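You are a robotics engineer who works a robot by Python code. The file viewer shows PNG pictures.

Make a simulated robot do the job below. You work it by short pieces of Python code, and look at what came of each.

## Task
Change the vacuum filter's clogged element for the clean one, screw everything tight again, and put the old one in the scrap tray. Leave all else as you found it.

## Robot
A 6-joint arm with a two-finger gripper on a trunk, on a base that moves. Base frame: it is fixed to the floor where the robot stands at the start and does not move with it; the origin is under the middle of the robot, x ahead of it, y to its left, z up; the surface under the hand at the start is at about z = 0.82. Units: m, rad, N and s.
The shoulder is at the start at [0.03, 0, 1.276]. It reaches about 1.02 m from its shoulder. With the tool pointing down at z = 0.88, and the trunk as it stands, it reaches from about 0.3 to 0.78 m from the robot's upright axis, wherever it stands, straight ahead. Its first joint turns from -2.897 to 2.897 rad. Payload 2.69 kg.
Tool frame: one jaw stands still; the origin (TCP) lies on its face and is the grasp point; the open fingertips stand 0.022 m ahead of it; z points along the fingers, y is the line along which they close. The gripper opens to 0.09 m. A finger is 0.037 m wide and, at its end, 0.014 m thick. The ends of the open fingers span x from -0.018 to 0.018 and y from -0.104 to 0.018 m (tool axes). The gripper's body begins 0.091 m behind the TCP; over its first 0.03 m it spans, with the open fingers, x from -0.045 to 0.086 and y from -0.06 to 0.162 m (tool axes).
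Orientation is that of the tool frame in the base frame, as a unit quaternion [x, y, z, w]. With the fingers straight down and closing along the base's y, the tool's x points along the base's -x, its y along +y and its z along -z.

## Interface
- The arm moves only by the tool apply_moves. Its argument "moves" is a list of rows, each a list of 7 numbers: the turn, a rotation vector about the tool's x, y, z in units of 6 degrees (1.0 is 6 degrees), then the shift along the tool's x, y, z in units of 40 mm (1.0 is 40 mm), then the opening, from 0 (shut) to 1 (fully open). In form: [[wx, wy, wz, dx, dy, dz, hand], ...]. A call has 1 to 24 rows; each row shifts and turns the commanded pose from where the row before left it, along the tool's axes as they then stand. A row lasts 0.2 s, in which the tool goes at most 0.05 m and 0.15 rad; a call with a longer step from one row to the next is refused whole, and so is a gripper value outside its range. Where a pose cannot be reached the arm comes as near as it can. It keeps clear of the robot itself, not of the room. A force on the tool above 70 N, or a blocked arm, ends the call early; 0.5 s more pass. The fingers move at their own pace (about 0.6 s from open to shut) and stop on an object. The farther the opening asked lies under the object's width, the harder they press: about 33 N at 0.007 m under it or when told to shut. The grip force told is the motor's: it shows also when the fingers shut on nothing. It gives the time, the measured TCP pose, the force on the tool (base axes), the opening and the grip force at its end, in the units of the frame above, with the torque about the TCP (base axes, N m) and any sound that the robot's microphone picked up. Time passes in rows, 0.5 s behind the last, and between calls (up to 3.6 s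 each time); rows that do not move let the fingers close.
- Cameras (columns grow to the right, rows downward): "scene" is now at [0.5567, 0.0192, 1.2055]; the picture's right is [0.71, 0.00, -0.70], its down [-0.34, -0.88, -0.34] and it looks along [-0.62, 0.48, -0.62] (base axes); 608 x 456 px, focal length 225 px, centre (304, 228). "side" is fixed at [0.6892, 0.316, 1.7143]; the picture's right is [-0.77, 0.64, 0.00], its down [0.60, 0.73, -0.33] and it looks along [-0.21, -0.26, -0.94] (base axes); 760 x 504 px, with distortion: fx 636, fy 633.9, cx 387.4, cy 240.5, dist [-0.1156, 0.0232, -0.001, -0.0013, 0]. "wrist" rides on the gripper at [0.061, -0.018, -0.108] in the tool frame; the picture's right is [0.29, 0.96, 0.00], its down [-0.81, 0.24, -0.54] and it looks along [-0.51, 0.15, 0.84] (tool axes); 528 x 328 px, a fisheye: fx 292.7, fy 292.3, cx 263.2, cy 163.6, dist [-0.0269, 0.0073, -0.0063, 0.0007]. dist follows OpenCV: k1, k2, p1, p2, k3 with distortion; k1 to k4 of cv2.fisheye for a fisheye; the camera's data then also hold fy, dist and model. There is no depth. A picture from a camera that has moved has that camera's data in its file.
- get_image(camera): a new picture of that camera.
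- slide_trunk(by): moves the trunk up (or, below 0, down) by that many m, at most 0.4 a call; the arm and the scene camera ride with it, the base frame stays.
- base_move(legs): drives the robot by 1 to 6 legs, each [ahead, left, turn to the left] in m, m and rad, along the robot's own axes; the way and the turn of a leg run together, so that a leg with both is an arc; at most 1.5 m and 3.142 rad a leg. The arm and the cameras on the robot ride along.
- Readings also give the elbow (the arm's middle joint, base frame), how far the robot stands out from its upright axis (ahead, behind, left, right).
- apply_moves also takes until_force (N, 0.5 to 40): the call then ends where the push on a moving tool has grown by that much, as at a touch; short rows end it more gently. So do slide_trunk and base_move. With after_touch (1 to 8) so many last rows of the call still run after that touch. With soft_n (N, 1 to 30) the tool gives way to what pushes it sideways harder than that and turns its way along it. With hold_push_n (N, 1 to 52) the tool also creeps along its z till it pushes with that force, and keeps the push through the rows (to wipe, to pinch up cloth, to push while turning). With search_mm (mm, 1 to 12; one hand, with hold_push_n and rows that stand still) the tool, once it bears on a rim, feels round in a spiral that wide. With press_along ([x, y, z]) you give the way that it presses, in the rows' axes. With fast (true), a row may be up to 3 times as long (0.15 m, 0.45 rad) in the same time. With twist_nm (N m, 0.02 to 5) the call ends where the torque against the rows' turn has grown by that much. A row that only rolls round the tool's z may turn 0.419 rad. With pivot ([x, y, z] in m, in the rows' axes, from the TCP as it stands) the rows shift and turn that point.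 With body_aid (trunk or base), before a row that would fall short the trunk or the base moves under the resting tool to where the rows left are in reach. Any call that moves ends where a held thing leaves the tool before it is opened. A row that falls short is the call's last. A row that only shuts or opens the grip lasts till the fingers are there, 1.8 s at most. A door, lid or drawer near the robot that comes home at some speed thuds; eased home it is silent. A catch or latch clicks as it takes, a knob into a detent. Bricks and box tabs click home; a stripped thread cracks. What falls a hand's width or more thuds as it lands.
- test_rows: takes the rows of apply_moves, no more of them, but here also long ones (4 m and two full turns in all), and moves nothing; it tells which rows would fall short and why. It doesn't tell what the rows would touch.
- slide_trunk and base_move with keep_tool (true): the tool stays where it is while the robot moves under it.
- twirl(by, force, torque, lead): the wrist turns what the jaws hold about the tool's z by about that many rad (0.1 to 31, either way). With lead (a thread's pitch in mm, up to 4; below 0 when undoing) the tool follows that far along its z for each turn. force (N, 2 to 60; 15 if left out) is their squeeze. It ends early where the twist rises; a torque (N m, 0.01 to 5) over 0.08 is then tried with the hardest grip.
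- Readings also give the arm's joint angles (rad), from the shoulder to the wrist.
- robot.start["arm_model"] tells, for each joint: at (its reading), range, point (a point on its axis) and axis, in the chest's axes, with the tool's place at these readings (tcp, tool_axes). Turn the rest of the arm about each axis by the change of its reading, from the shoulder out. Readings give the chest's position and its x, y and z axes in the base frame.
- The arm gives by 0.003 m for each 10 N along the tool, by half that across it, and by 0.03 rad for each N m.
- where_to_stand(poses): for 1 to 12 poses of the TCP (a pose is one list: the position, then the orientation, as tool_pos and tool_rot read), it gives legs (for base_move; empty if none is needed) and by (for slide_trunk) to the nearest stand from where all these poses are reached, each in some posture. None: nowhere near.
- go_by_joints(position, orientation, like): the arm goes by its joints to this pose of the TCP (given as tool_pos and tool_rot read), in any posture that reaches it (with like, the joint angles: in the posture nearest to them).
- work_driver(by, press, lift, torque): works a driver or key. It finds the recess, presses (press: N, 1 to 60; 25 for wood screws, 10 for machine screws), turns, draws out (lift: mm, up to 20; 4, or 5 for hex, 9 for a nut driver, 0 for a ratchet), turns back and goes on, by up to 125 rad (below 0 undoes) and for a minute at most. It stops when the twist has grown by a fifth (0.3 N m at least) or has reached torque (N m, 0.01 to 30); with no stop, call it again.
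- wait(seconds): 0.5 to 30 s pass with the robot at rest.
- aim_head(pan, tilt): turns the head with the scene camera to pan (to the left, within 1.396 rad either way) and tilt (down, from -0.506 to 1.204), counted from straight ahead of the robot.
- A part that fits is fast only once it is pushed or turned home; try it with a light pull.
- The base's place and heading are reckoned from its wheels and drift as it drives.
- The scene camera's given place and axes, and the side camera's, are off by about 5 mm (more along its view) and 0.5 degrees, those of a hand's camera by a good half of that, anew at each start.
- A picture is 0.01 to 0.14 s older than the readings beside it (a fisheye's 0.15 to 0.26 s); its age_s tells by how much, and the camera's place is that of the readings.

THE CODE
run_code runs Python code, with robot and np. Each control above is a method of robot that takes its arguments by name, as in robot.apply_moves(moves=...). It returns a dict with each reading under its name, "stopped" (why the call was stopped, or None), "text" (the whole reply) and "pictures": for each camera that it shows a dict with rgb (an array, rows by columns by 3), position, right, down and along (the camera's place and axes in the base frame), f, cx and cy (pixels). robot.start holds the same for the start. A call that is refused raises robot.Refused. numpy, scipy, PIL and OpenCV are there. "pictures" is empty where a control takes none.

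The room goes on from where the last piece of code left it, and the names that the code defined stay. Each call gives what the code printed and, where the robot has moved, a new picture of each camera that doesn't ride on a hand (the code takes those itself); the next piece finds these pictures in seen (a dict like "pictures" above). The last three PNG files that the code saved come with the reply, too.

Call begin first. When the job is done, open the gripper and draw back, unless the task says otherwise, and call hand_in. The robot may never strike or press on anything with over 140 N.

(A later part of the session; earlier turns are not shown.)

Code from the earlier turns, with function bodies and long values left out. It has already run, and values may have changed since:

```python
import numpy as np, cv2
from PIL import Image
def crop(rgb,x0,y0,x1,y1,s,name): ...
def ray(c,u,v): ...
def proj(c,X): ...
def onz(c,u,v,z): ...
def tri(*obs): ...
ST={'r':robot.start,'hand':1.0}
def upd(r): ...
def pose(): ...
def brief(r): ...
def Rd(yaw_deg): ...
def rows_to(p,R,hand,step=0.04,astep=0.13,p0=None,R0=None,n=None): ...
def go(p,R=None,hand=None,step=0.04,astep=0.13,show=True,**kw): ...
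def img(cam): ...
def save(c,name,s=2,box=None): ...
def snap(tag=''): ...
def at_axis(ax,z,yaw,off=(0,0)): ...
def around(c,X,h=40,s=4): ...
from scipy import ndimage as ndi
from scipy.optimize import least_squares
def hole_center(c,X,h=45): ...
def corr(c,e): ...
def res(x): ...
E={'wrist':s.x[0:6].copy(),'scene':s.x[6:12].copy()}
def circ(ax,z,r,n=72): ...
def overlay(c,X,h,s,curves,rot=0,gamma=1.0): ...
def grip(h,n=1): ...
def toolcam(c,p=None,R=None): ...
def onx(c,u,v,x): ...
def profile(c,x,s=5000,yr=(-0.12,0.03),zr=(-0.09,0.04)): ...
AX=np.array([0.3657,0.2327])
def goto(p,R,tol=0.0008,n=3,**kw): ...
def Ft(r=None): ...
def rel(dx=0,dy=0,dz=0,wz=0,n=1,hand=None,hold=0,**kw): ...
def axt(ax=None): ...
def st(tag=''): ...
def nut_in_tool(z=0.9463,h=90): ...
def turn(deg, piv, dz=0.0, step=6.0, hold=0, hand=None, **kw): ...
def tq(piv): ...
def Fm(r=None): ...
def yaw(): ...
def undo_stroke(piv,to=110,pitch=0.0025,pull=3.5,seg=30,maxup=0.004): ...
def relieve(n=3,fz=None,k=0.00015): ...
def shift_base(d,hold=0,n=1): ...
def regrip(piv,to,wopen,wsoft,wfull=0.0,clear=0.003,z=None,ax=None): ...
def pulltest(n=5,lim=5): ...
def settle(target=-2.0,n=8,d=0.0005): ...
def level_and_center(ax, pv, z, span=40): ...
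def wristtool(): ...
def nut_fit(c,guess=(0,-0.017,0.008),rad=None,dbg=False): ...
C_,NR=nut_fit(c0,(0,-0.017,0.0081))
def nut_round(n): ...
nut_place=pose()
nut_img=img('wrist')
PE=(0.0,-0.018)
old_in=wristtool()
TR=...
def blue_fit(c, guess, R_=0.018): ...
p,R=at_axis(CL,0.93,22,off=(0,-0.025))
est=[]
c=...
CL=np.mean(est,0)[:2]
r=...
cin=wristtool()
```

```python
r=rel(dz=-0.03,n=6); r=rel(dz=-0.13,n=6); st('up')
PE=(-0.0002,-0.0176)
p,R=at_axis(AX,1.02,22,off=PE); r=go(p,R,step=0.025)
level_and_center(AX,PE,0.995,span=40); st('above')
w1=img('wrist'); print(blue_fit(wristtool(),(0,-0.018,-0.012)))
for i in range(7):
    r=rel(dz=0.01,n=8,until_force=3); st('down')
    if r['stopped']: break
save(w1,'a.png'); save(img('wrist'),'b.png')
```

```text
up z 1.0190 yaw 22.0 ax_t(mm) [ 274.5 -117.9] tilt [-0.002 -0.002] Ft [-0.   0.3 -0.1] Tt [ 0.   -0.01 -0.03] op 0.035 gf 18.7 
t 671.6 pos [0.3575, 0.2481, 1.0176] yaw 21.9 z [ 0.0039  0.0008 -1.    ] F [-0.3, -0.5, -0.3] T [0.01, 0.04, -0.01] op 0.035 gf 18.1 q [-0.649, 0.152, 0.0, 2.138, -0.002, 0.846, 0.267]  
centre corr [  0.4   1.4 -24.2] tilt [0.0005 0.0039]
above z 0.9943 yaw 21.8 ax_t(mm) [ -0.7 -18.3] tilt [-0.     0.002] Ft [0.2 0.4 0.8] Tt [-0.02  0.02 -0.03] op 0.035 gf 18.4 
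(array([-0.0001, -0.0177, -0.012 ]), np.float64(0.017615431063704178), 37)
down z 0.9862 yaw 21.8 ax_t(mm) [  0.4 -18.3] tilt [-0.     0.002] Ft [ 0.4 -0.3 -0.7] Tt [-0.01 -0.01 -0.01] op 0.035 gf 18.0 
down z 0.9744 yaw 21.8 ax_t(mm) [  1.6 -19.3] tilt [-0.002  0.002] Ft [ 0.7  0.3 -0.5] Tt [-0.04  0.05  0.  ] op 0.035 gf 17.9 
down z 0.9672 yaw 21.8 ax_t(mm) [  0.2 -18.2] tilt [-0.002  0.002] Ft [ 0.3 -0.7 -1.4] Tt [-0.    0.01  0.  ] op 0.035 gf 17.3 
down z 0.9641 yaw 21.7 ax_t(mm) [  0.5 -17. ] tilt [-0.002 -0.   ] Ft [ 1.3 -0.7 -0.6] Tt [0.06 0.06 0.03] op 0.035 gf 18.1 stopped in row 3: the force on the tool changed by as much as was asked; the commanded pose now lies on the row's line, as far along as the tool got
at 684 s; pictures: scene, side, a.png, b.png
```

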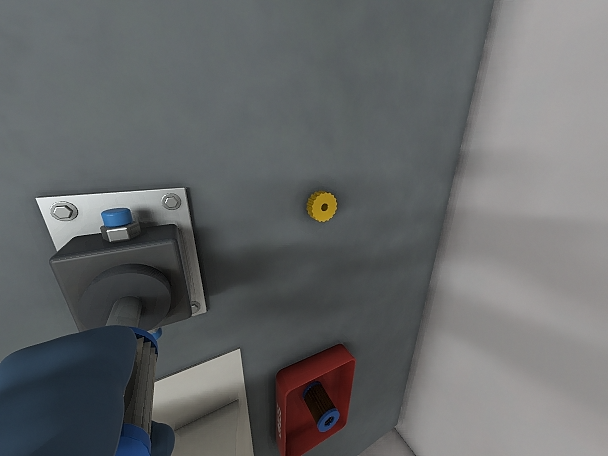

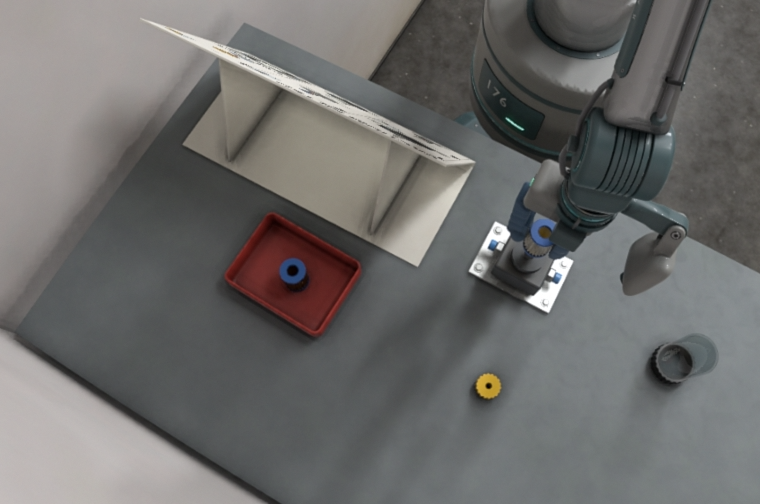

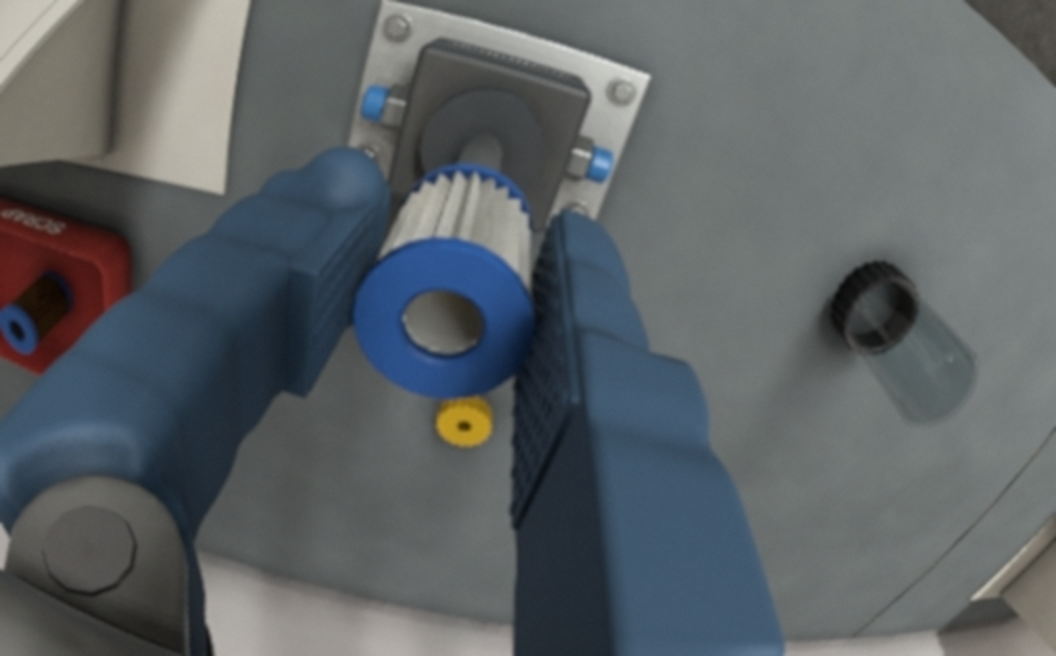

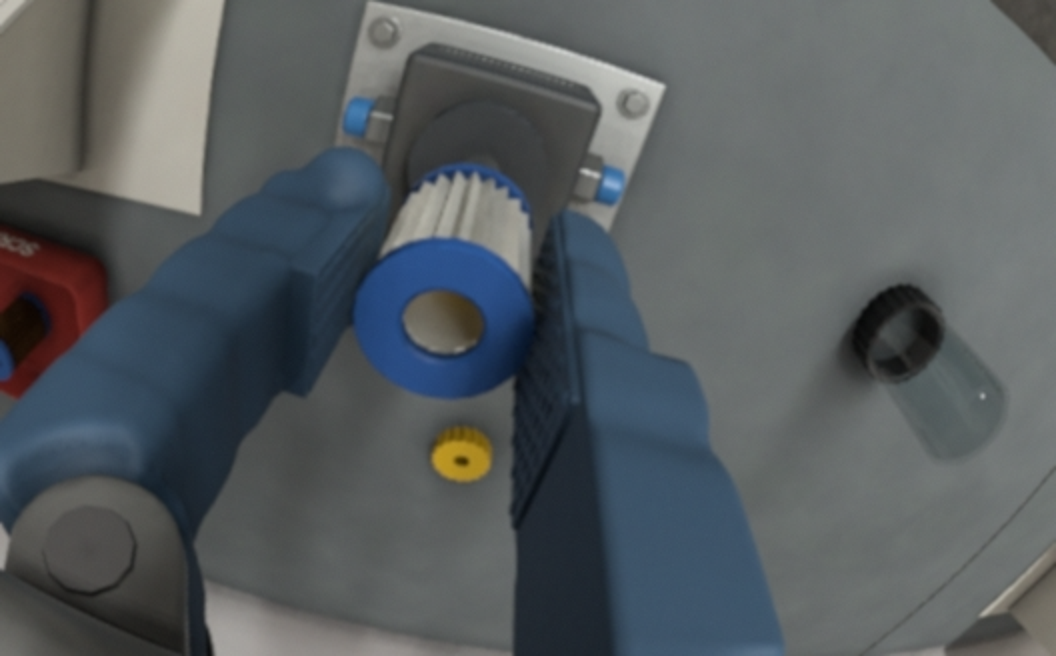

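```python
def feed(zend,step=0.001,fmax=5,nmax=60,side=1.0):
    for i in range(nmax):
        f=Fm()
        if f[2]<-fmax: return 'blocked'
        if pose()[0][2]<zend: return 'there'
        c=np.clip(f[:2]*0.00025,-0.0006,0.0006)*(np.abs(f[:2])>side)
        rel(dx=float(c[0]),dy=float(c[1]),dz=step,hold=3); st('feed Fm=%s'%np.round(Fm(),1))
        if ST['r']['stopped']: return 'stopped'
rel(hold=3)
print(feed(0.957))
```

```text
feed Fm=[ 1.8 -0.5 -0.7] z 0.9643 yaw 22.3 ax_t(mm) [  0.5 -17.1] tilt [0.004 0.001] Ft [ 1.2 -0.6 -0.9] Tt [0.05 0.09 0.02] op 0.035 gf 17.8 
feed Fm=[ 0.3 -0.8 -0.1] z 0.9641 yaw 22.3 ax_t(mm) [ -0.9 -18.6] tilt [0.006 0.003] Ft [ 0.2 -0.7 -0. ] Tt [0.05 0.   0.03] op 0.035 gf 18.1 
feed Fm=[ 0.7 -2.  -0.4] z 0.9623 yaw 22.3 ax_t(mm) [ -2.  -18.5] tilt [0.004 0.001] Ft [ 1.4 -1.9  0.1] Tt [0.04 0.02 0.01] op 0.035 gf 18.1 
feed Fm=[ 0.8 -0.2  0.4] z 0.9619 yaw 22.3 ax_t(mm) [ -0.2 -18.5] tilt [0.004 0.003] Ft [1.4 0.3 0.6] Tt [-0.01  0.02 -0.02] op 0.035 gf 17.4 
feed Fm=[0.5 0.  0.2] z 0.9586 yaw 22.3 ax_t(mm) [ -1.  -16.6] tilt [0.004 0.003] Ft [ 1.2 -0.   0.1] Tt [-0.04  0.04 -0.01] op 0.035 gf 18.3 
feed Fm=[ 1.3  0.3 -0. ] z 0.9581 yaw 22.3 ax_t(mm) [ -0.9 -16.7] tilt [0.004 0.003] Ft [ 0.3  0.6 -0.9] Tt [0.01 0.06 0.01] op 0.035 gf 17.9 
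feed Fm=[ 1.3  0.4 -0.2] z 0.9581 yaw 22.3 ax_t(mm) [ -0.9 -17.2] tilt [0.001 0.004] Ft [ 1.2 -0.3 -0.8] Tt [-0.    0.09  0.02] op 0.035 gf 17.8 
feed Fm=[-0.2 -0.2  0.3] z 0.9575 yaw 22.3 ax_t(mm) [ -1.7 -16.8] tilt [0.004 0.003] Ft [-0.6 -0.4 -0.5] Tt [-0.04 -0.01  0.  ] op 0.035 gf 17.3 
feed Fm=[ 0.5 -0.1 -0.1] z 0.9548 yaw 22.3 ax_t(mm) [ -0.1 -17.9] tilt [0.004 0.003] Ft [ 0.  -1.2  0.3] Tt [ 0.02 -0.01 -0.02] op 0.035 gf 17.7 
there
at 693 s; pictures: scene, side
```

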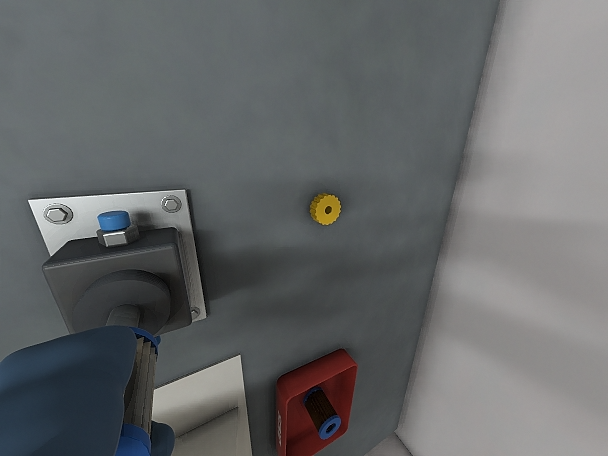

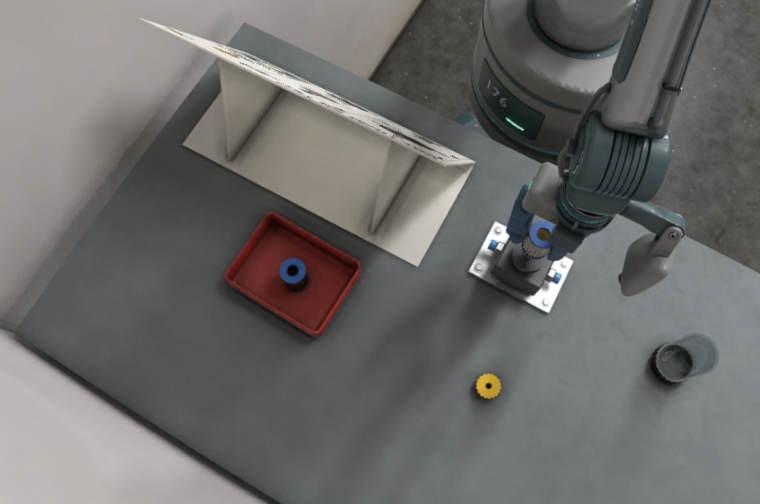

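```python
print(feed(0.925,step=0.003))
print(feed(0.915,step=0.001,fmax=2.5))
c=wristtool(); print(blue_fit(c,(0,-0.018,-0.012)))
Image.fromarray(np.hstack([cv2.resize(x['rgb'][40:240,120:320],None,fx=4,fy=4,interpolation=cv2.INTER_CUBIC) for x in(old_in,c)])).save('a.png')
```

```text
feed Fm=[-0.2  0.4  0.3] z 0.9536 yaw 22.3 ax_t(mm) [ -1.3 -18.7] tilt [0.004 0.003] Ft [-0.8 -1.2  0. ] Tt [-0.01  0.03  0.02] op 0.035 gf 17.5 
feed Fm=[ 0.1 -0.5  0.4] z 0.9491 yaw 22.3 ax_t(mm) [ -2.1 -17.4] tilt [0.006 0.003] Ft [-0.7 -0.6 -0.9] Tt [-0.01  0.03  0.01] op 0.035 gf 17.5 
feed Fm=[ 0.1 -0.1  0.1] z 0.9465 yaw 22.3 ax_t(mm) [ -2.  -17.7] tilt [0.006 0.001] Ft [0.  1.  0.3] Tt [-0.    0.01  0.03] op 0.035 gf 18.0 
feed Fm=[-0.1 -0.1  0.3] z 0.9432 yaw 22.3 ax_t(mm) [ -1.7 -17.3] tilt [0.006 0.001] Ft [ 1.  -0.7  0.5] Tt [ 0.02 -0.   -0.02] op 0.035 gf 18.2 
feed Fm=[0.1 0.2 0. ] z 0.9408 yaw 22.3 ax_t(mm) [ -1.5 -19.1] tilt [0.006 0.001] Ft [ 0.3  0.6 -0.2] Tt [0.   0.   0.02] op 0.035 gf 17.8 
feed Fm=[ 1.1 -0.9 -0. ] z 0.9371 yaw 22.3 ax_t(mm) [  0.  -19.1] tilt [0.004 0.001] Ft [ 1.5 -1.2  0.4] Tt [0.04 0.04 0.02] op 0.035 gf 18.1 
feed Fm=[ 0.3 -0.4  0.2] z 0.9352 yaw 22.3 ax_t(mm) [ -1.4 -17.7] tilt [0.006 0.001] Ft [-0.2 -0.3 -0.1] Tt [-0.02  0.03  0.01] op 0.035 gf 18.0 
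feed Fm=[ 0.  -0.1  0.4] z 0.9304 yaw 22.1 ax_t(mm) [ -0.9 -17. ] tilt [0.006 0.003] Ft [0.4 0.6 0.7] Tt [-0.01 -0.02 -0.01] op 0.035 gf 16.9 
feed Fm=[-0.1  0.1  0. ] z 0.9299 yaw 22.1 ax_t(mm) [ -0.2 -16.8] tilt [0.006 0.003] Ft [ 0.5 -0.1 -0.1] Tt [-0.01  0.03 -0.02] op 0.035 gf 17.8 
feed Fm=[ 0.1 -0.2 -0.2] z 0.9258 yaw 22.4 ax_t(mm) [ -2.  -17.3] tilt [0.006 0.001] Ft [0.1 0.1 0.1] Tt [-0.01 -0.04  0.04] op 0.035 gf 17.6 
feed Fm=[ 0.1 -0.1  0.2] z 0.9232 yaw 22.3 ax_t(mm) [ -0.7 -17.3] tilt [0.006 0.003] Ft [-0.3  0.5  0.4] Tt [-0.03 -0.    0.  ] op 0.035 gf 18.0 
there
feed Fm=[ 0.  -0.2 -0.2] z 0.9218 yaw 22.3 ax_t(mm) [ -0.6 -18.5] tilt [0.006 0.003] Ft [-0.  -0.4  0.2] Tt [-0.   -0.02  0.01] op 0.035 gf 17.3 
feed Fm=[-0.1 -0.   0.3] z 0.9216 yaw 22.3 ax_t(mm) [ -0.4 -18. ] tilt [0.006 0.003] Ft [ 0.1 -0.2  0.7] Tt [ 0.02 -0.01  0.03] op 0.035 gf 18.2 
feed Fm=[-0.1 -0.1 -3.3] z 0.9220 yaw 22.3 ax_t(mm) [ -0.8 -18.1] tilt [0.006 0.001] Ft [ 1.7 -0.8 -3.3] Tt [ 0.08  0.02 -0.01] op 0.035 gf 18.2 
blocked
(array([ 0.    , -0.0178, -0.012 ]), np.float64(0.01761931273831441), 37)
at 705 s; pictures: scene, side, a.png
```

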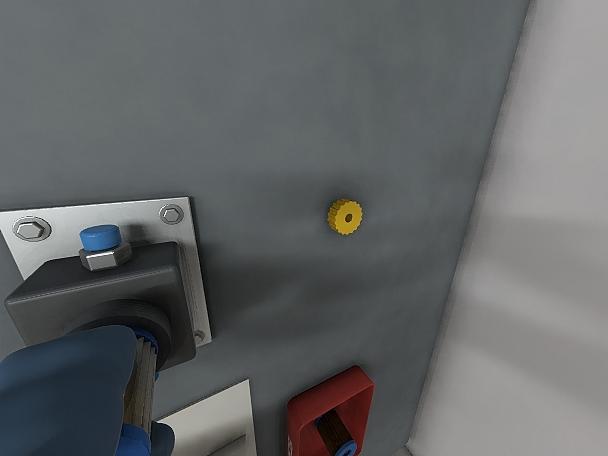

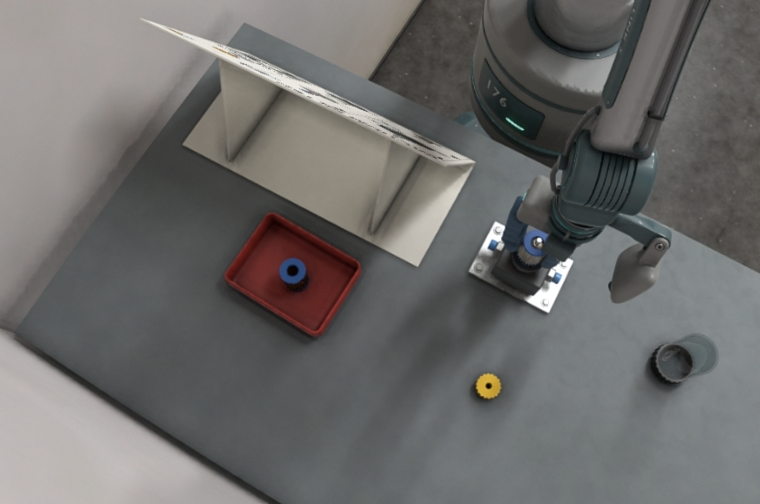

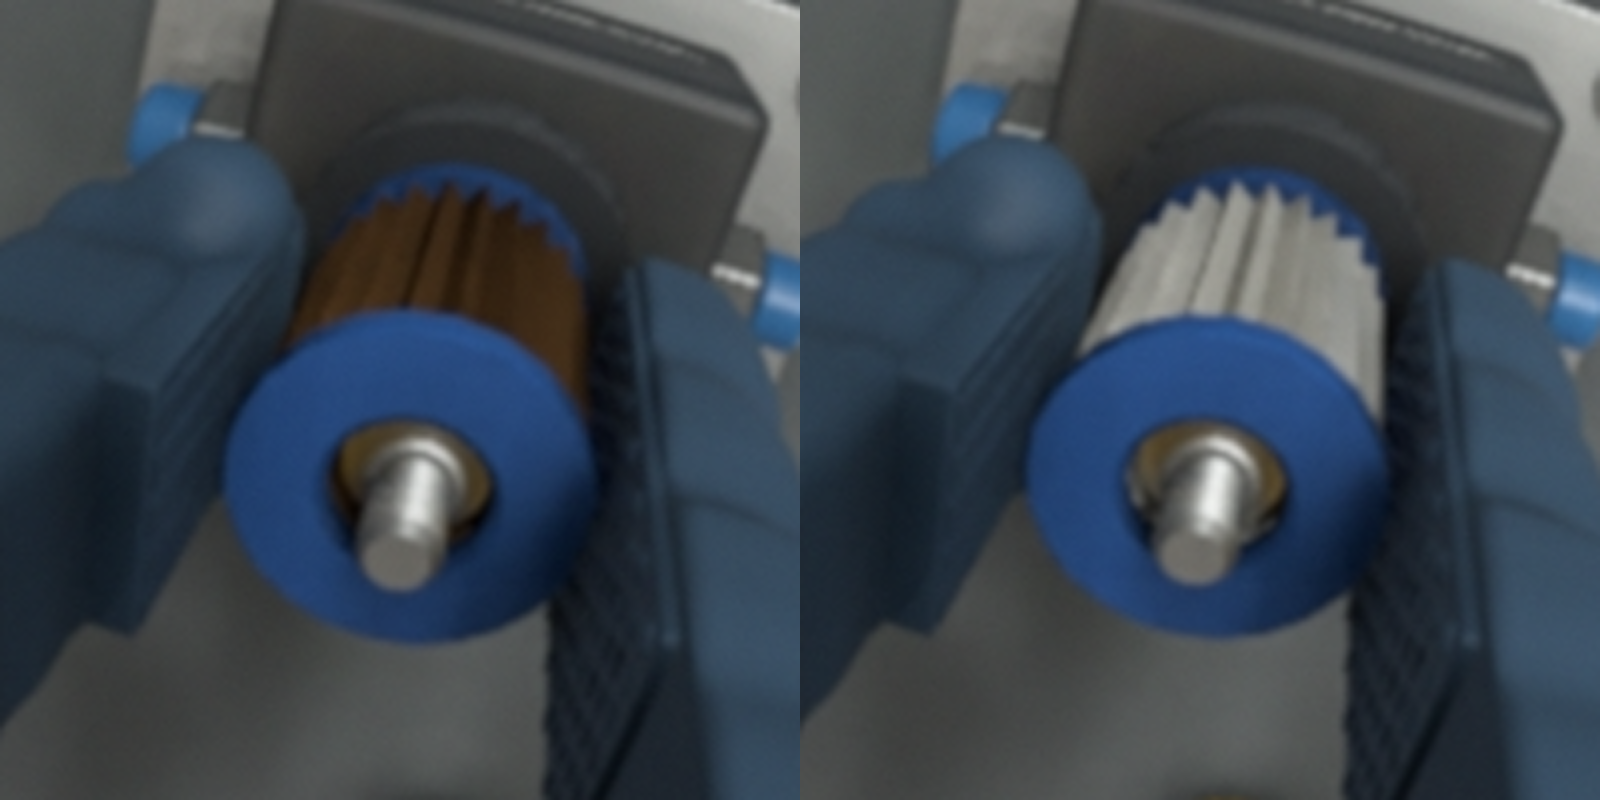

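```python
rel(dz=0.001,hold=3); st('press Fm=%s'%np.round(Fm(),1))
rel(dz=-0.0015,hold=2)
rel(hand=0.039/0.09,hold=2); st('open')
rel(hand=0.048/0.09,hold=1); rel(dy=0.004,hold=1)
r=rel(dz=-0.05,n=6,until_force=4); st('up')
w1=img('wrist')
r=rel(dz=-0.04,n=2)
pN,RN=nut_place; NUT=(pN+RN.apply([-0.0009,-0.0163,0]))[:2]; print(NUT)
p,R=at_axis(NUT,1.01,22,off=(0,-0.022)); r=go(p,R,step=0.03)
p,R=at_axis(NUT,0.875,22,off=(0,-0.022)); r=go(p,R,step=0.03)
level_and_center(NUT,(0,-0.022),0.868,span=30); st('above')
c=wristtool(); print(nut_fit(c,guess=(0,-0.022,0.033)))
save(w1,'a.png'); save(c,'b.png')
```

```text
press Fm=[ 1.4  1.5 -6.7] z 0.9220 yaw 22.3 ax_t(mm) [ -0.6 -18. ] tilt [0.006 0.001] Ft [ 1.   1.1 -7.2] Tt [0.06 0.05 0.05] op 0.035 gf 17.8 
open z 0.9203 yaw 22.3 ax_t(mm) [  0.6 -18. ] tilt [0.006 0.001] Ft [-0.3  0.3 -0.4] Tt [-0.02  0.01  0.03] op 0.0387 gf 0.0 
up z 0.9704 yaw 22.1 ax_t(mm) [ -1.1 -22.4] tilt [0.004 0.001] Ft [ 0.6 -0.1  0.6] Tt [-0.   -0.   -0.01] op 0.0475 gf 0.0 
[0.5225 0.3312]
t 714.7 pos [0.5135, 0.3517, 1.0094] yaw 22.1 z [ 0.0004 -0.002  -1.    ] F [0.4, -0.1, 0.1] T [0.02, 0.0, -0.03] op 0.0482 gf 0.0 q [-0.632, 0.562, 0.0, 1.525, -0.003, 1.052, 0.244]  
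t 716.0 pos [0.5136, 0.3493, 0.8765] yaw 21.8 z [-0.0047  0.0032 -1.    ] F [0.0, -0.2, 0.1] T [0.0, -0.01, 0.03] op 0.0475 gf 0.0 q [-0.625, 0.733, 0.0, 1.627, 0.007, 0.78, 0.241]  
centre corr [ 0.5  0.7 -6.5] tilt [-0.0037  0.0002]
above z 0.8685 yaw 21.8 ax_t(mm) [182.8 -56.4] tilt [-0.004 -0.001] Ft [-0.7 -0.4  0.2] Tt [0.03 0.02 0.  ] op 0.0475 gf 0.1 
(array([ 0.0014, -0.0241,  0.033 ]), np.float64(0.016934163587739984))
at 720 s; pictures: scene, side, a.png, b.png
```

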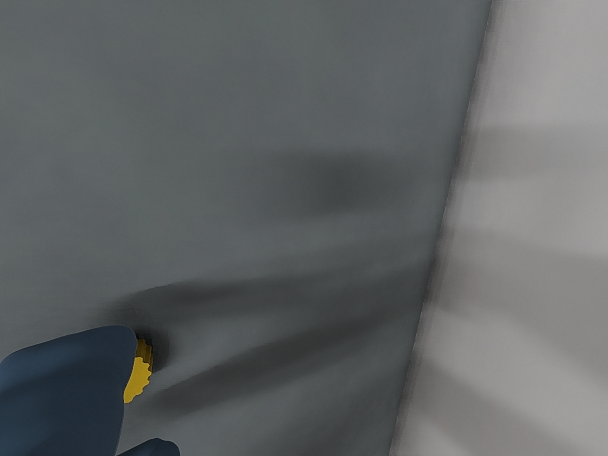

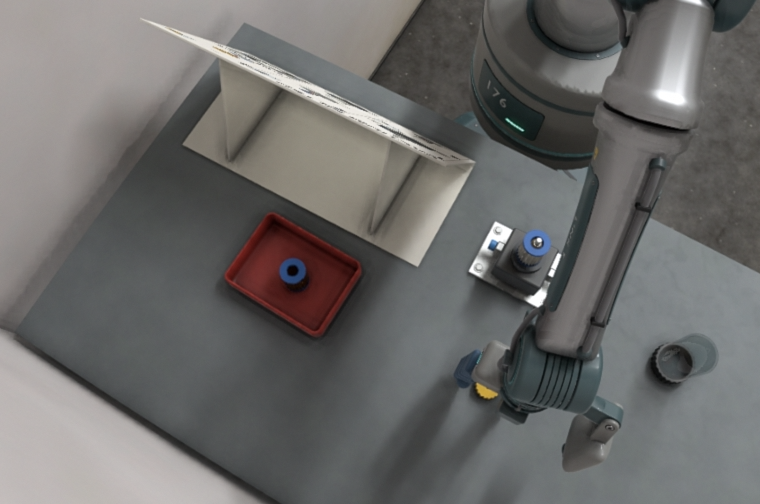

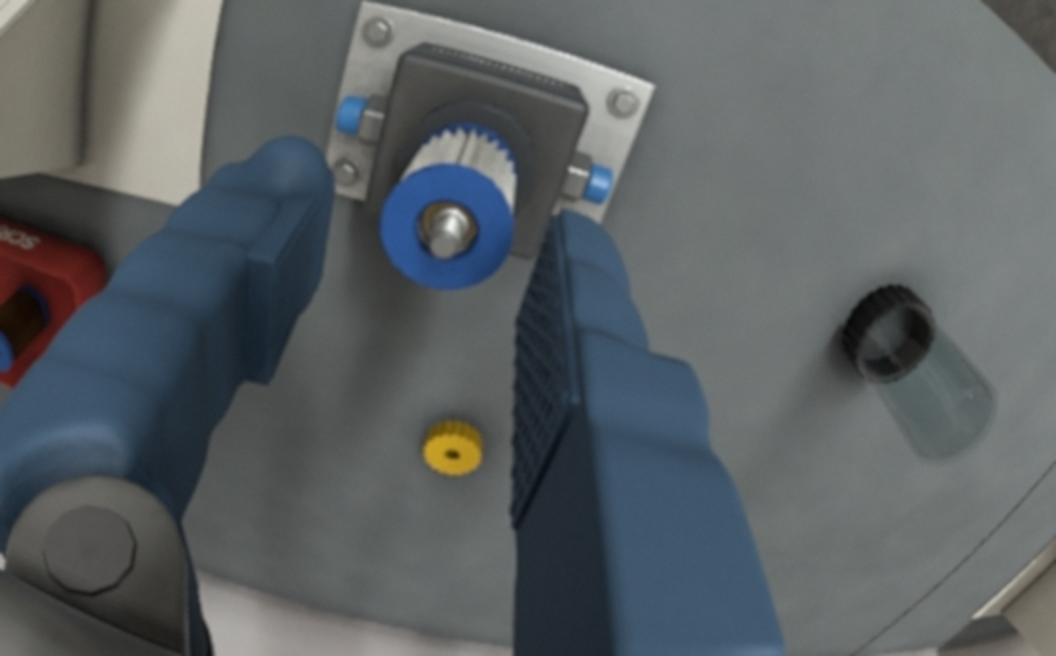

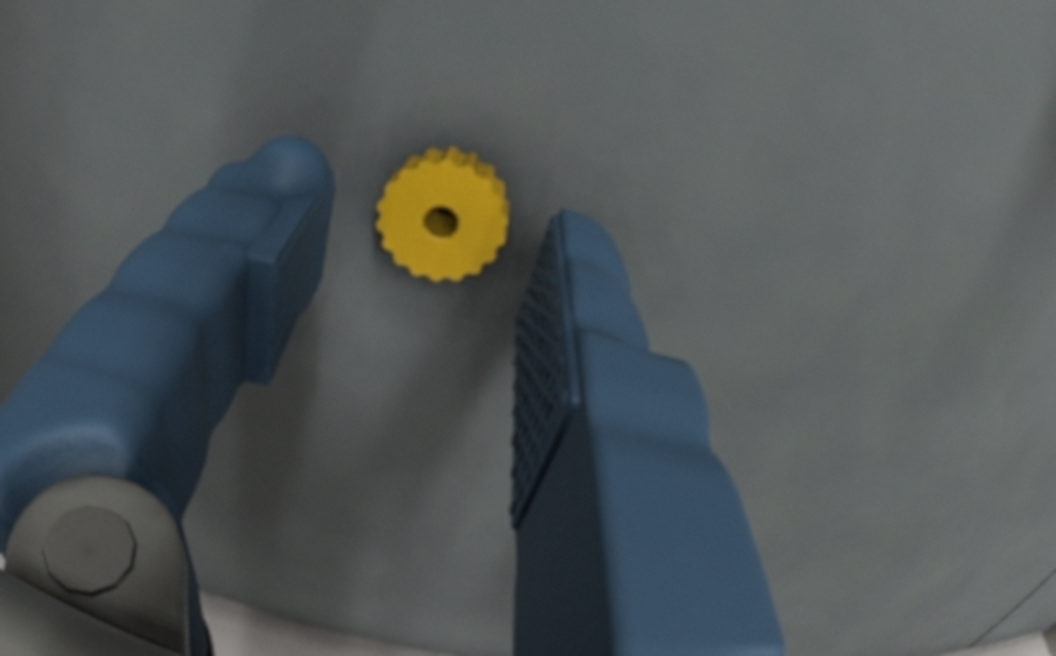

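```python
rel(dx=0.0014,dy=-0.002,hand=0.05/0.09)
r=rel(dz=0.0245,n=14,until_force=2.5); st('down')
for i in range(4):
    zt=pose()[0][2]-0.835
    C,rad=nut_fit(wristtool(),(0,-0.022 if i==0 else -0.0185,zt)); print(C,rad)
    d=C[:2]-np.array([-0.0005,-0.0172])
    if np.abs(d).max()<0.0008: break
    rel(dx=float(d[0])*0.7,dy=float(d[1])*0.7,n=2,hold=2)
for w_ in [0.041,0.036,0.032,0.028,0.0]:
    r=rel(hand=w_/0.09,n=1,hold=2); st('close %.3f'%w_)
r=rel(dz=-0.02,n=5); st('lift')
c=wristtool(); print(nut_fit(c,rad=NR))
Image.fromarray(np.hstack([cv2.resize(x['rgb'][40:240,120:320],None,fx=4,fy=4,interpolation=cv2.INTER_CUBIC) for x in(nut_img,c)])).save('a.png')
```

```text
down z 0.8420 yaw 21.8 ax_t(mm) [181.7 -53.6] tilt [ 0.004 -0.001] Ft [-0.2 -0.3 -1.1] Tt [-0.04  0.04  0.01] op 0.0499 gf 0.0 
[ 0.0019 -0.0209  0.007 ] 0.016656477517333793
[-0.0002 -0.0186  0.0086] 0.01690403909567907
[-0.0012 -0.0183  0.0086] 0.01705122903228514
[-0.0007 -0.0173  0.0082] 0.016933198306412003
close 0.041 z 0.8436 yaw 21.8 ax_t(mm) [179.8 -47.1] tilt [0.004 0.001] Ft [ 0.6  0.2 -0.1] Tt [ 0.03 -0.03 -0.  ] op 0.0413 gf 0.0 
close 0.036 z 0.8430 yaw 21.7 ax_t(mm) [179.7 -49.4] tilt [-0.001  0.006] Ft [ 0.3 -0.5  0.6] Tt [-0.03 -0.01 -0.02] op 0.0357 gf 0.0 
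close 0.032 z 0.8428 yaw 21.8 ax_t(mm) [180.8 -49.3] tilt [-0.004  0.001] Ft [ 0.   0.4 -0.6] Tt [ 0.    0.02 -0.03] op 0.0327 gf 1.9 
close 0.028 z 0.8426 yaw 21.8 ax_t(mm) [181.1 -49.3] tilt [0.003 0.005] Ft [1.5 0.1 0.6] Tt [ 0.02 -0.02  0.03] op 0.0324 gf 19.3 
close 0.000 z 0.8445 yaw 21.8 ax_t(mm) [180.3 -48.5] tilt [0.001 0.004] Ft [ 0.6 -0.9 -0. ] Tt [ 0.04 -0.02 -0.  ] op 0.0324 gf 32.0 
lift z 0.8632 yaw 21.8 ax_t(mm) [179.8 -48.9] tilt [0.001 0.004] Ft [ 0.1 -0.3 -0. ] Tt [ 0.02 -0.03 -0.01] op 0.0324 gf 32.6 
[-0.0009 -0.0162  0.0087]
at 733 s; pictures: scene, side, a.png
```

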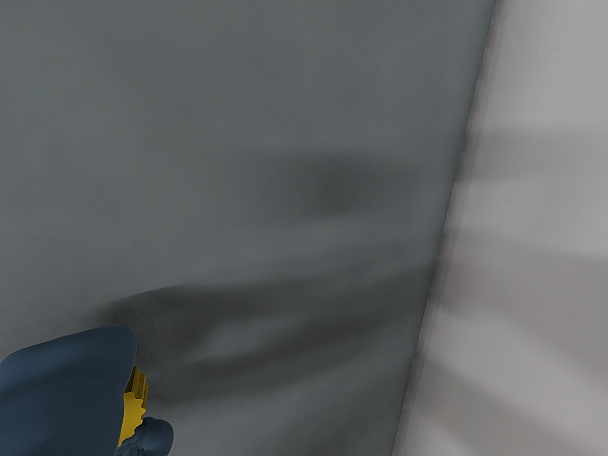

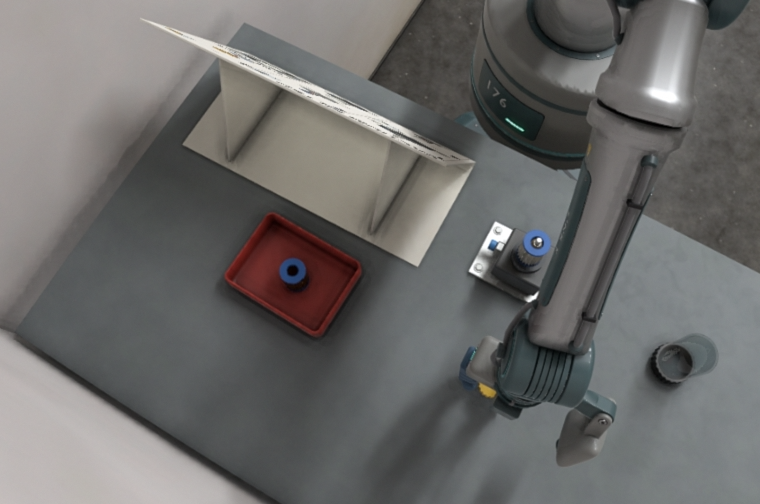

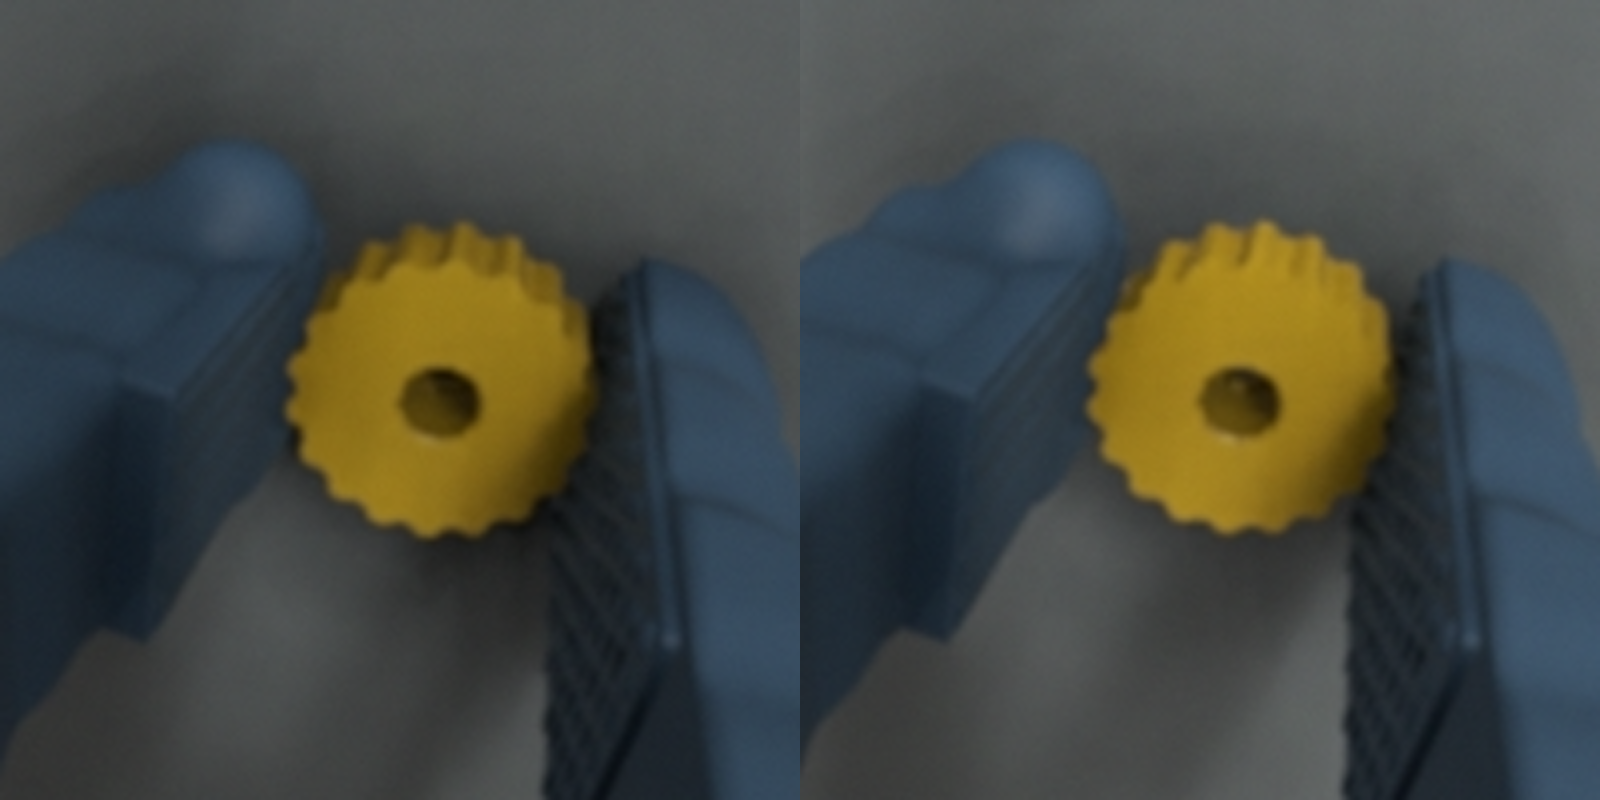

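```python
PN=(0.0,-0.0161)
r=rel(dz=-0.15,n=6)
p,R=at_axis(AX,1.01,22,off=PN); r=go(p,R,step=0.025)
turn(100-yaw(),PN,step=7)
level_and_center(AX,PN,0.975,span=30); 
level_and_center(AX,PN,0.974,span=30); 
turn(110-yaw(),PN,step=5); st('above')
rel(hold=3)
print(feed(0.953,step=0.001,fmax=2.0,side=0.8))
c=wristtool(); print(nut_fit(c,rad=NR)); save(c,'a.png',4,(100,40,340,240))
```

```text
t 737.2 pos [0.3585, 0.2448, 1.0099] yaw 22.3 z [-0.0008 -0.0063 -1.    ] F [-0.2, -0.1, 0.3] T [-0.01, 0.0, 0.02] op 0.0324 gf 32.1 q [-0.642, 0.166, 0.0, 2.145, -0.005, 0.834, 0.257]  
centre corr [  0.7   2.5 -35.6] tilt [ 0.0001 -0.0039]
centre corr [ 1.1 -1.5 -0.7] tilt [-0.002  0.003]
above z 0.9743 yaw 110.2 ax_t(mm) [ -1.8 -14.5] tilt [ 0.002 -0.004] Ft [ 0.  -0.  -0.2] Tt [-0.05  0.   -0.05] op 0.0324 gf 32.1 
feed Fm=[-0.1  0.2  0.7] z 0.9741 yaw 110.1 ax_t(mm) [ -1.9 -15. ] tilt [-0.001 -0.004] Ft [-0.2 -0.9 -0.1] Tt [ 0.01  0.   -0.01] op 0.0324 gf 32.0 
feed Fm=[ 0.3  0.1 -0.1] z 0.9723 yaw 110.2 ax_t(mm) [  0.  -14.5] tilt [ 0.001 -0.006] Ft [ 0.   0.9 -0.1] Tt [-0.02  0.02 -0.01] op 0.0324 gf 32.2 
feed Fm=[-0.3 -0.2  0. ] z 0.9710 yaw 110.1 ax_t(mm) [  0.3 -14.5] tilt [ 0.001 -0.006] Ft [-0.   0.7 -0.6] Tt [-0.01  0.02 -0.03] op 0.0324 gf 32.3 
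feed Fm=[-0.1  0.2  0.1] z 0.9710 yaw 110.2 ax_t(mm) [  0.3 -14.4] tilt [ 0.001 -0.006] Ft [ 0.   1.1 -0.6] Tt [-0.    0.01 -0.01] op 0.0324 gf 32.0 
feed Fm=[0.2 0.  0.4] z 0.9704 yaw 110.2 ax_t(mm) [  0.6 -16.3] tilt [ 0.001 -0.006] Ft [ 0.8 -0.  -0.1] Tt [ 0.02 -0.   -0.01] op 0.0324 gf 32.1 
feed Fm=[-0.2  0.3  0. ] z 0.9691 yaw 110.1 ax_t(mm) [  0.9 -14.6] tilt [-0.001 -0.004] Ft [ 0.3 -0.2  0.6] Tt [-0.02 -0.02  0.02] op 0.0324 gf 32.3 
feed Fm=[0.1 0.2 0.1] z 0.9691 yaw 110.2 ax_t(mm) [  0.9 -14.5] tilt [ 0.001 -0.006] Ft [ 0.1  0.8 -0.4] Tt [-0.   -0.02 -0.03] op 0.0324 gf 32.1 
feed Fm=[-0.  -0.   0.1] z 0.9671 yaw 110.2 ax_t(mm) [  0.4 -15.3] tilt [-0.001 -0.004] Ft [-0.   0.6  0.2] Tt [-0.   -0.02 -0.01] op 0.0324 gf 32.1 
feed Fm=[-0.4 -0.2  0.3] z 0.9648 yaw 110.2 ax_t(mm) [  0.8 -16. ] tilt [ 0.002 -0.004] Ft [0.2 0.2 0.2] Tt [-0.01 -0.   -0.03] op 0.0324 gf 32.7 
feed Fm=[0.1 0.  0.1] z 0.9638 yaw 110.1 ax_t(mm) [  1.2 -15. ] tilt [ 0.    -0.003] Ft [-0.2  0.2  0.3] Tt [ 0.04 -0.01 -0.01] op 0.0324 gf 32.7 
feed Fm=[-0.4 -0.2  0.4] z 0.9635 yaw 110.1 ax_t(mm) [ -0.6 -16.4] tilt [-0.001 -0.004] Ft [ 0.9 -0.5  0.5] Tt [ 0.    0.   -0.01] op 0.0324 gf 32.0 
feed Fm=[0.4 0.2 0.1] z 0.9619 yaw 110.1 ax_t(mm) [  1.4 -16.5] tilt [ 0.001 -0.006] Ft [-0.1  0.2  1.2] Tt [-0.01  0.04  0.01] op 0.0324 gf 32.1 
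feed Fm=[0.  0.1 0.4] z 0.9622 yaw 110.1 ax_t(mm) [  0.1 -16.4] tilt [ 0.001 -0.006] Ft [ 0.  -0.3  0.1] Tt [-0.01 -0.   -0.01] op 0.0324 gf 31.6 
feed Fm=[ 0.1 -0.   0.5] z 0.9603 yaw 110.2 ax_t(mm) [ -1.  -15.4] tilt [-0.001 -0.004] Ft [-0.3  0.1  0.4] Tt [ 0.01 -0.03  0.03] op 0.0324 gf 32.0 
feed Fm=[ 0.1 -0.2  0.3] z 0.9604 yaw 110.2 ax_t(mm) [  0.8 -16. ] tilt [ 0.    -0.003] Ft [-0.1  0.2  0.6] Tt [ 0.02 -0.02 -0.01] op 0.0324 gf 31.9 
feed Fm=[0.1 0.1 0. ] z 0.9594 yaw 110.0 ax_t(mm) [ -1.6 -15.4] tilt [-0.001 -0.004] Ft [0.3 0.  0.4] Tt [ 0.01 -0.01  0.  ] op 0.0324 gf 32.3 
feed Fm=[ 0.8  0.2 -1.2] z 0.9581 yaw 110.0 ax_t(mm) [  0.9 -14.6] tilt [-0.002 -0.006] Ft [ 1.5  0.1 -0.2] Tt [-0.06  0.05 -0.  ] op 0.0324 gf 32.6 
feed Fm=[-0.8  1.1 -3.6] z 0.9581 yaw 110.2 ax_t(mm) [  1.  -14.6] tilt [ 0.    -0.003] Ft [-0.8  1.5 -4.1] Tt [-0.06 -0.    0.03] op 0.0324 gf 32.3 
blocked
[-0.0016 -0.0162  0.0106]
at 768 s; pictures: scene, side, a.png
```

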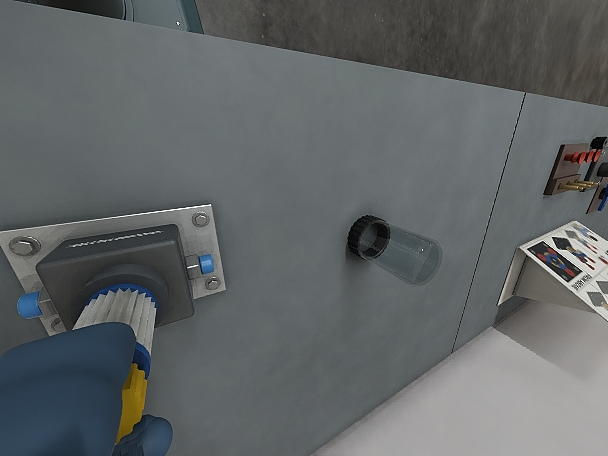

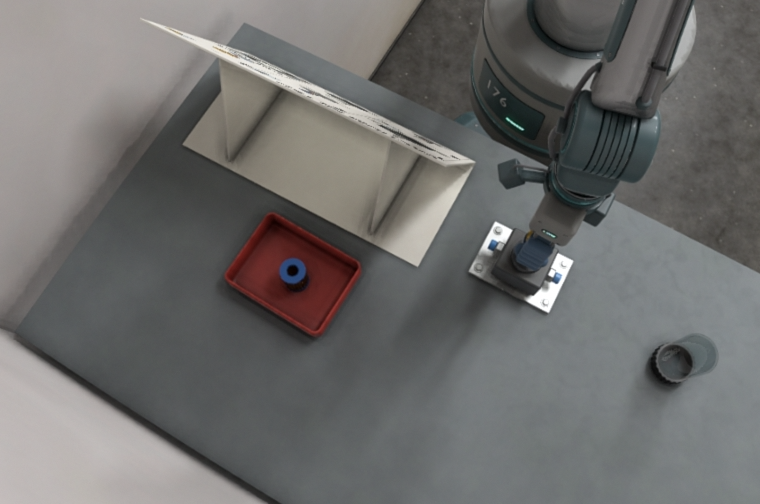

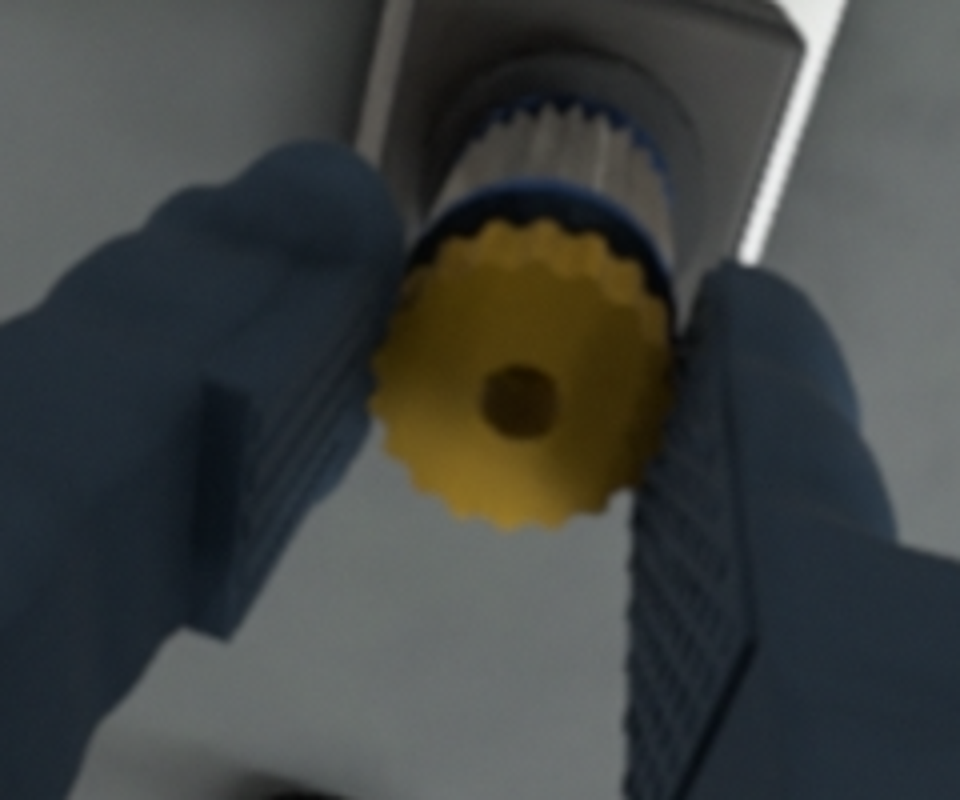

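```python
LOG={'ang':0.0,'dz':0.0}
def do_stroke(piv,to=-70,pitch=0.00125,push=3.0,seg=30,tmax=0.08,step=5):
    while yaw()-to>5:
        d=min(seg,yaw()-to); f=Fm()
        ex=float(np.clip((push+f[2])*0.00018,-0.001,0.0006))
        dz=-(pitch*d/360+ex)
        cx,cy=np.clip(f[:2]*0.0001,-0.0006,0.0006)*(np.abs(f[:2])>2.5)
        if cx or cy: rel(dx=float(cx),dy=float(cy))
        r=turn(-d,piv,dz=dz,hold=3,step=step); LOG['ang']+=d; LOG['dz']+=dz
        st('a=%.0f T=%.2f Fm=%s'%(LOG['ang'],tq(piv),np.round(Fm(),1)))
        if r['stopped'] or np.linalg.norm(Fm())>20: return 'stop'
        if -tq(piv)>tmax: return 'torque'
    return 'end'
print(do_stroke(PN,seg=20))
relieve()
print('free' if pulltest(n=6,lim=3.5) else 'caught')
```

```text
a=20 T=-0.01 Fm=[ 1.2 -2.4 -2.9] z 0.9573 yaw 90.0 ax_t(mm) [  0.3 -15.6] tilt [ 0.    -0.006] Ft [ 0.9 -2.5 -2.8] Tt [0. 0. 0.] op 0.0324 gf 32.3 
a=40 T=-0.00 Fm=[ 1.1 -0.8 -6. ] z 0.9579 yaw 70.2 ax_t(mm) [  0.1 -17.1] tilt [-0.    -0.003] Ft [ 1.3  0.1 -6.2] Tt [-0.    0.05  0.02] op 0.0324 gf 31.7 
a=60 T=-0.07 Fm=[ 1.1  0.8 -4. ] z 0.9573 yaw 50.3 ax_t(mm) [  0.4 -15.3] tilt [-0.004  0.003] Ft [ 1.2  0.6 -4.4] Tt [-0.02  0.08 -0.05] op 0.0324 gf 32.6 
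a=80 T=-0.05 Fm=[ 3.7  1.5 -3.9] z 0.9572 yaw 30.4 ax_t(mm) [  1.1 -16.5] tilt [-0.002 -0.001] Ft [ 4.8  2.3 -4. ] Tt [-0.03  0.05  0.03] op 0.0324 gf 31.8 
a=100 T=-0.03 Fm=[ 2.1  1.4 -0.9] z 0.9575 yaw 10.4 ax_t(mm) [  1.4 -16.2] tilt [-0.002  0.002] Ft [ 2.9  1.4 -1. ] Tt [-0.    0.06  0.02] op 0.0324 gf 32.3 
a=120 T=0.01 Fm=[ 2.9  1.8 -3.3] z 0.9581 yaw -9.6 ax_t(mm) [ -0.4 -17.9] tilt [0.004 0.002] Ft [ 4.1  1.3 -2. ] Tt [-0.02  0.05  0.07] op 0.0324 gf 32.5 
a=140 T=-0.05 Fm=[ 2.3  1.  -3.6] z 0.9584 yaw -29.7 ax_t(mm) [  0.1 -17.3] tilt [0.002 0.001] Ft [ 2.2  0.7 -3.7] Tt [-0.01 -0.05 -0.01] op 0.0324 gf 32.2 
a=160 T=-0.02 Fm=[ 1.8  0.6 -3.3] z 0.9578 yaw -49.7 ax_t(mm) [ -0.1 -16.1] tilt [0.003 0.001] Ft [ 1.3  0.3 -2.8] Tt [-0.04 -0.02 -0.  ] op 0.0324 gf 31.9 
a=180 T=-0.00 Fm=[ 1.5 -2.  -3.9] z 0.9565 yaw -69.5 ax_t(mm) [ -0.7 -17.7] tilt [0.003 0.001] Ft [ 0.9 -2.9 -3.9] Tt [-0.04  0.02  0.01] op 0.0324 gf 32.5 
end
pull Fm=[-1.2  1.7 -1. ] z 0.9565 yaw -69.4 ax_t(mm) [ -0.8 -17.6] tilt [0.004 0.002] Ft [-1.2  2.8  0.1] Tt [-0.07 -0.02  0.01] op 0.0324 gf 31.8 
pull Fm=[0.8 2.4 2.4] z 0.9565 yaw -69.4 ax_t(mm) [ -0.8 -17.6] tilt [0.004 0.002] Ft [1.4 2.2 1.7] Tt [-0.08  0.    0.01] op 0.0315 gf 32.0 
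pull Fm=[-1.4  3.3  5. ] z 0.9565 yaw -69.4 ax_t(mm) [ -0.8 -17.6] tilt [0.004 0.002] Ft [-1.1  3.5  4.2] Tt [-0.09 -0.   -0.01] op 0.0315 gf 31.8 
caught
at 788 s; pictures: scene, side
```

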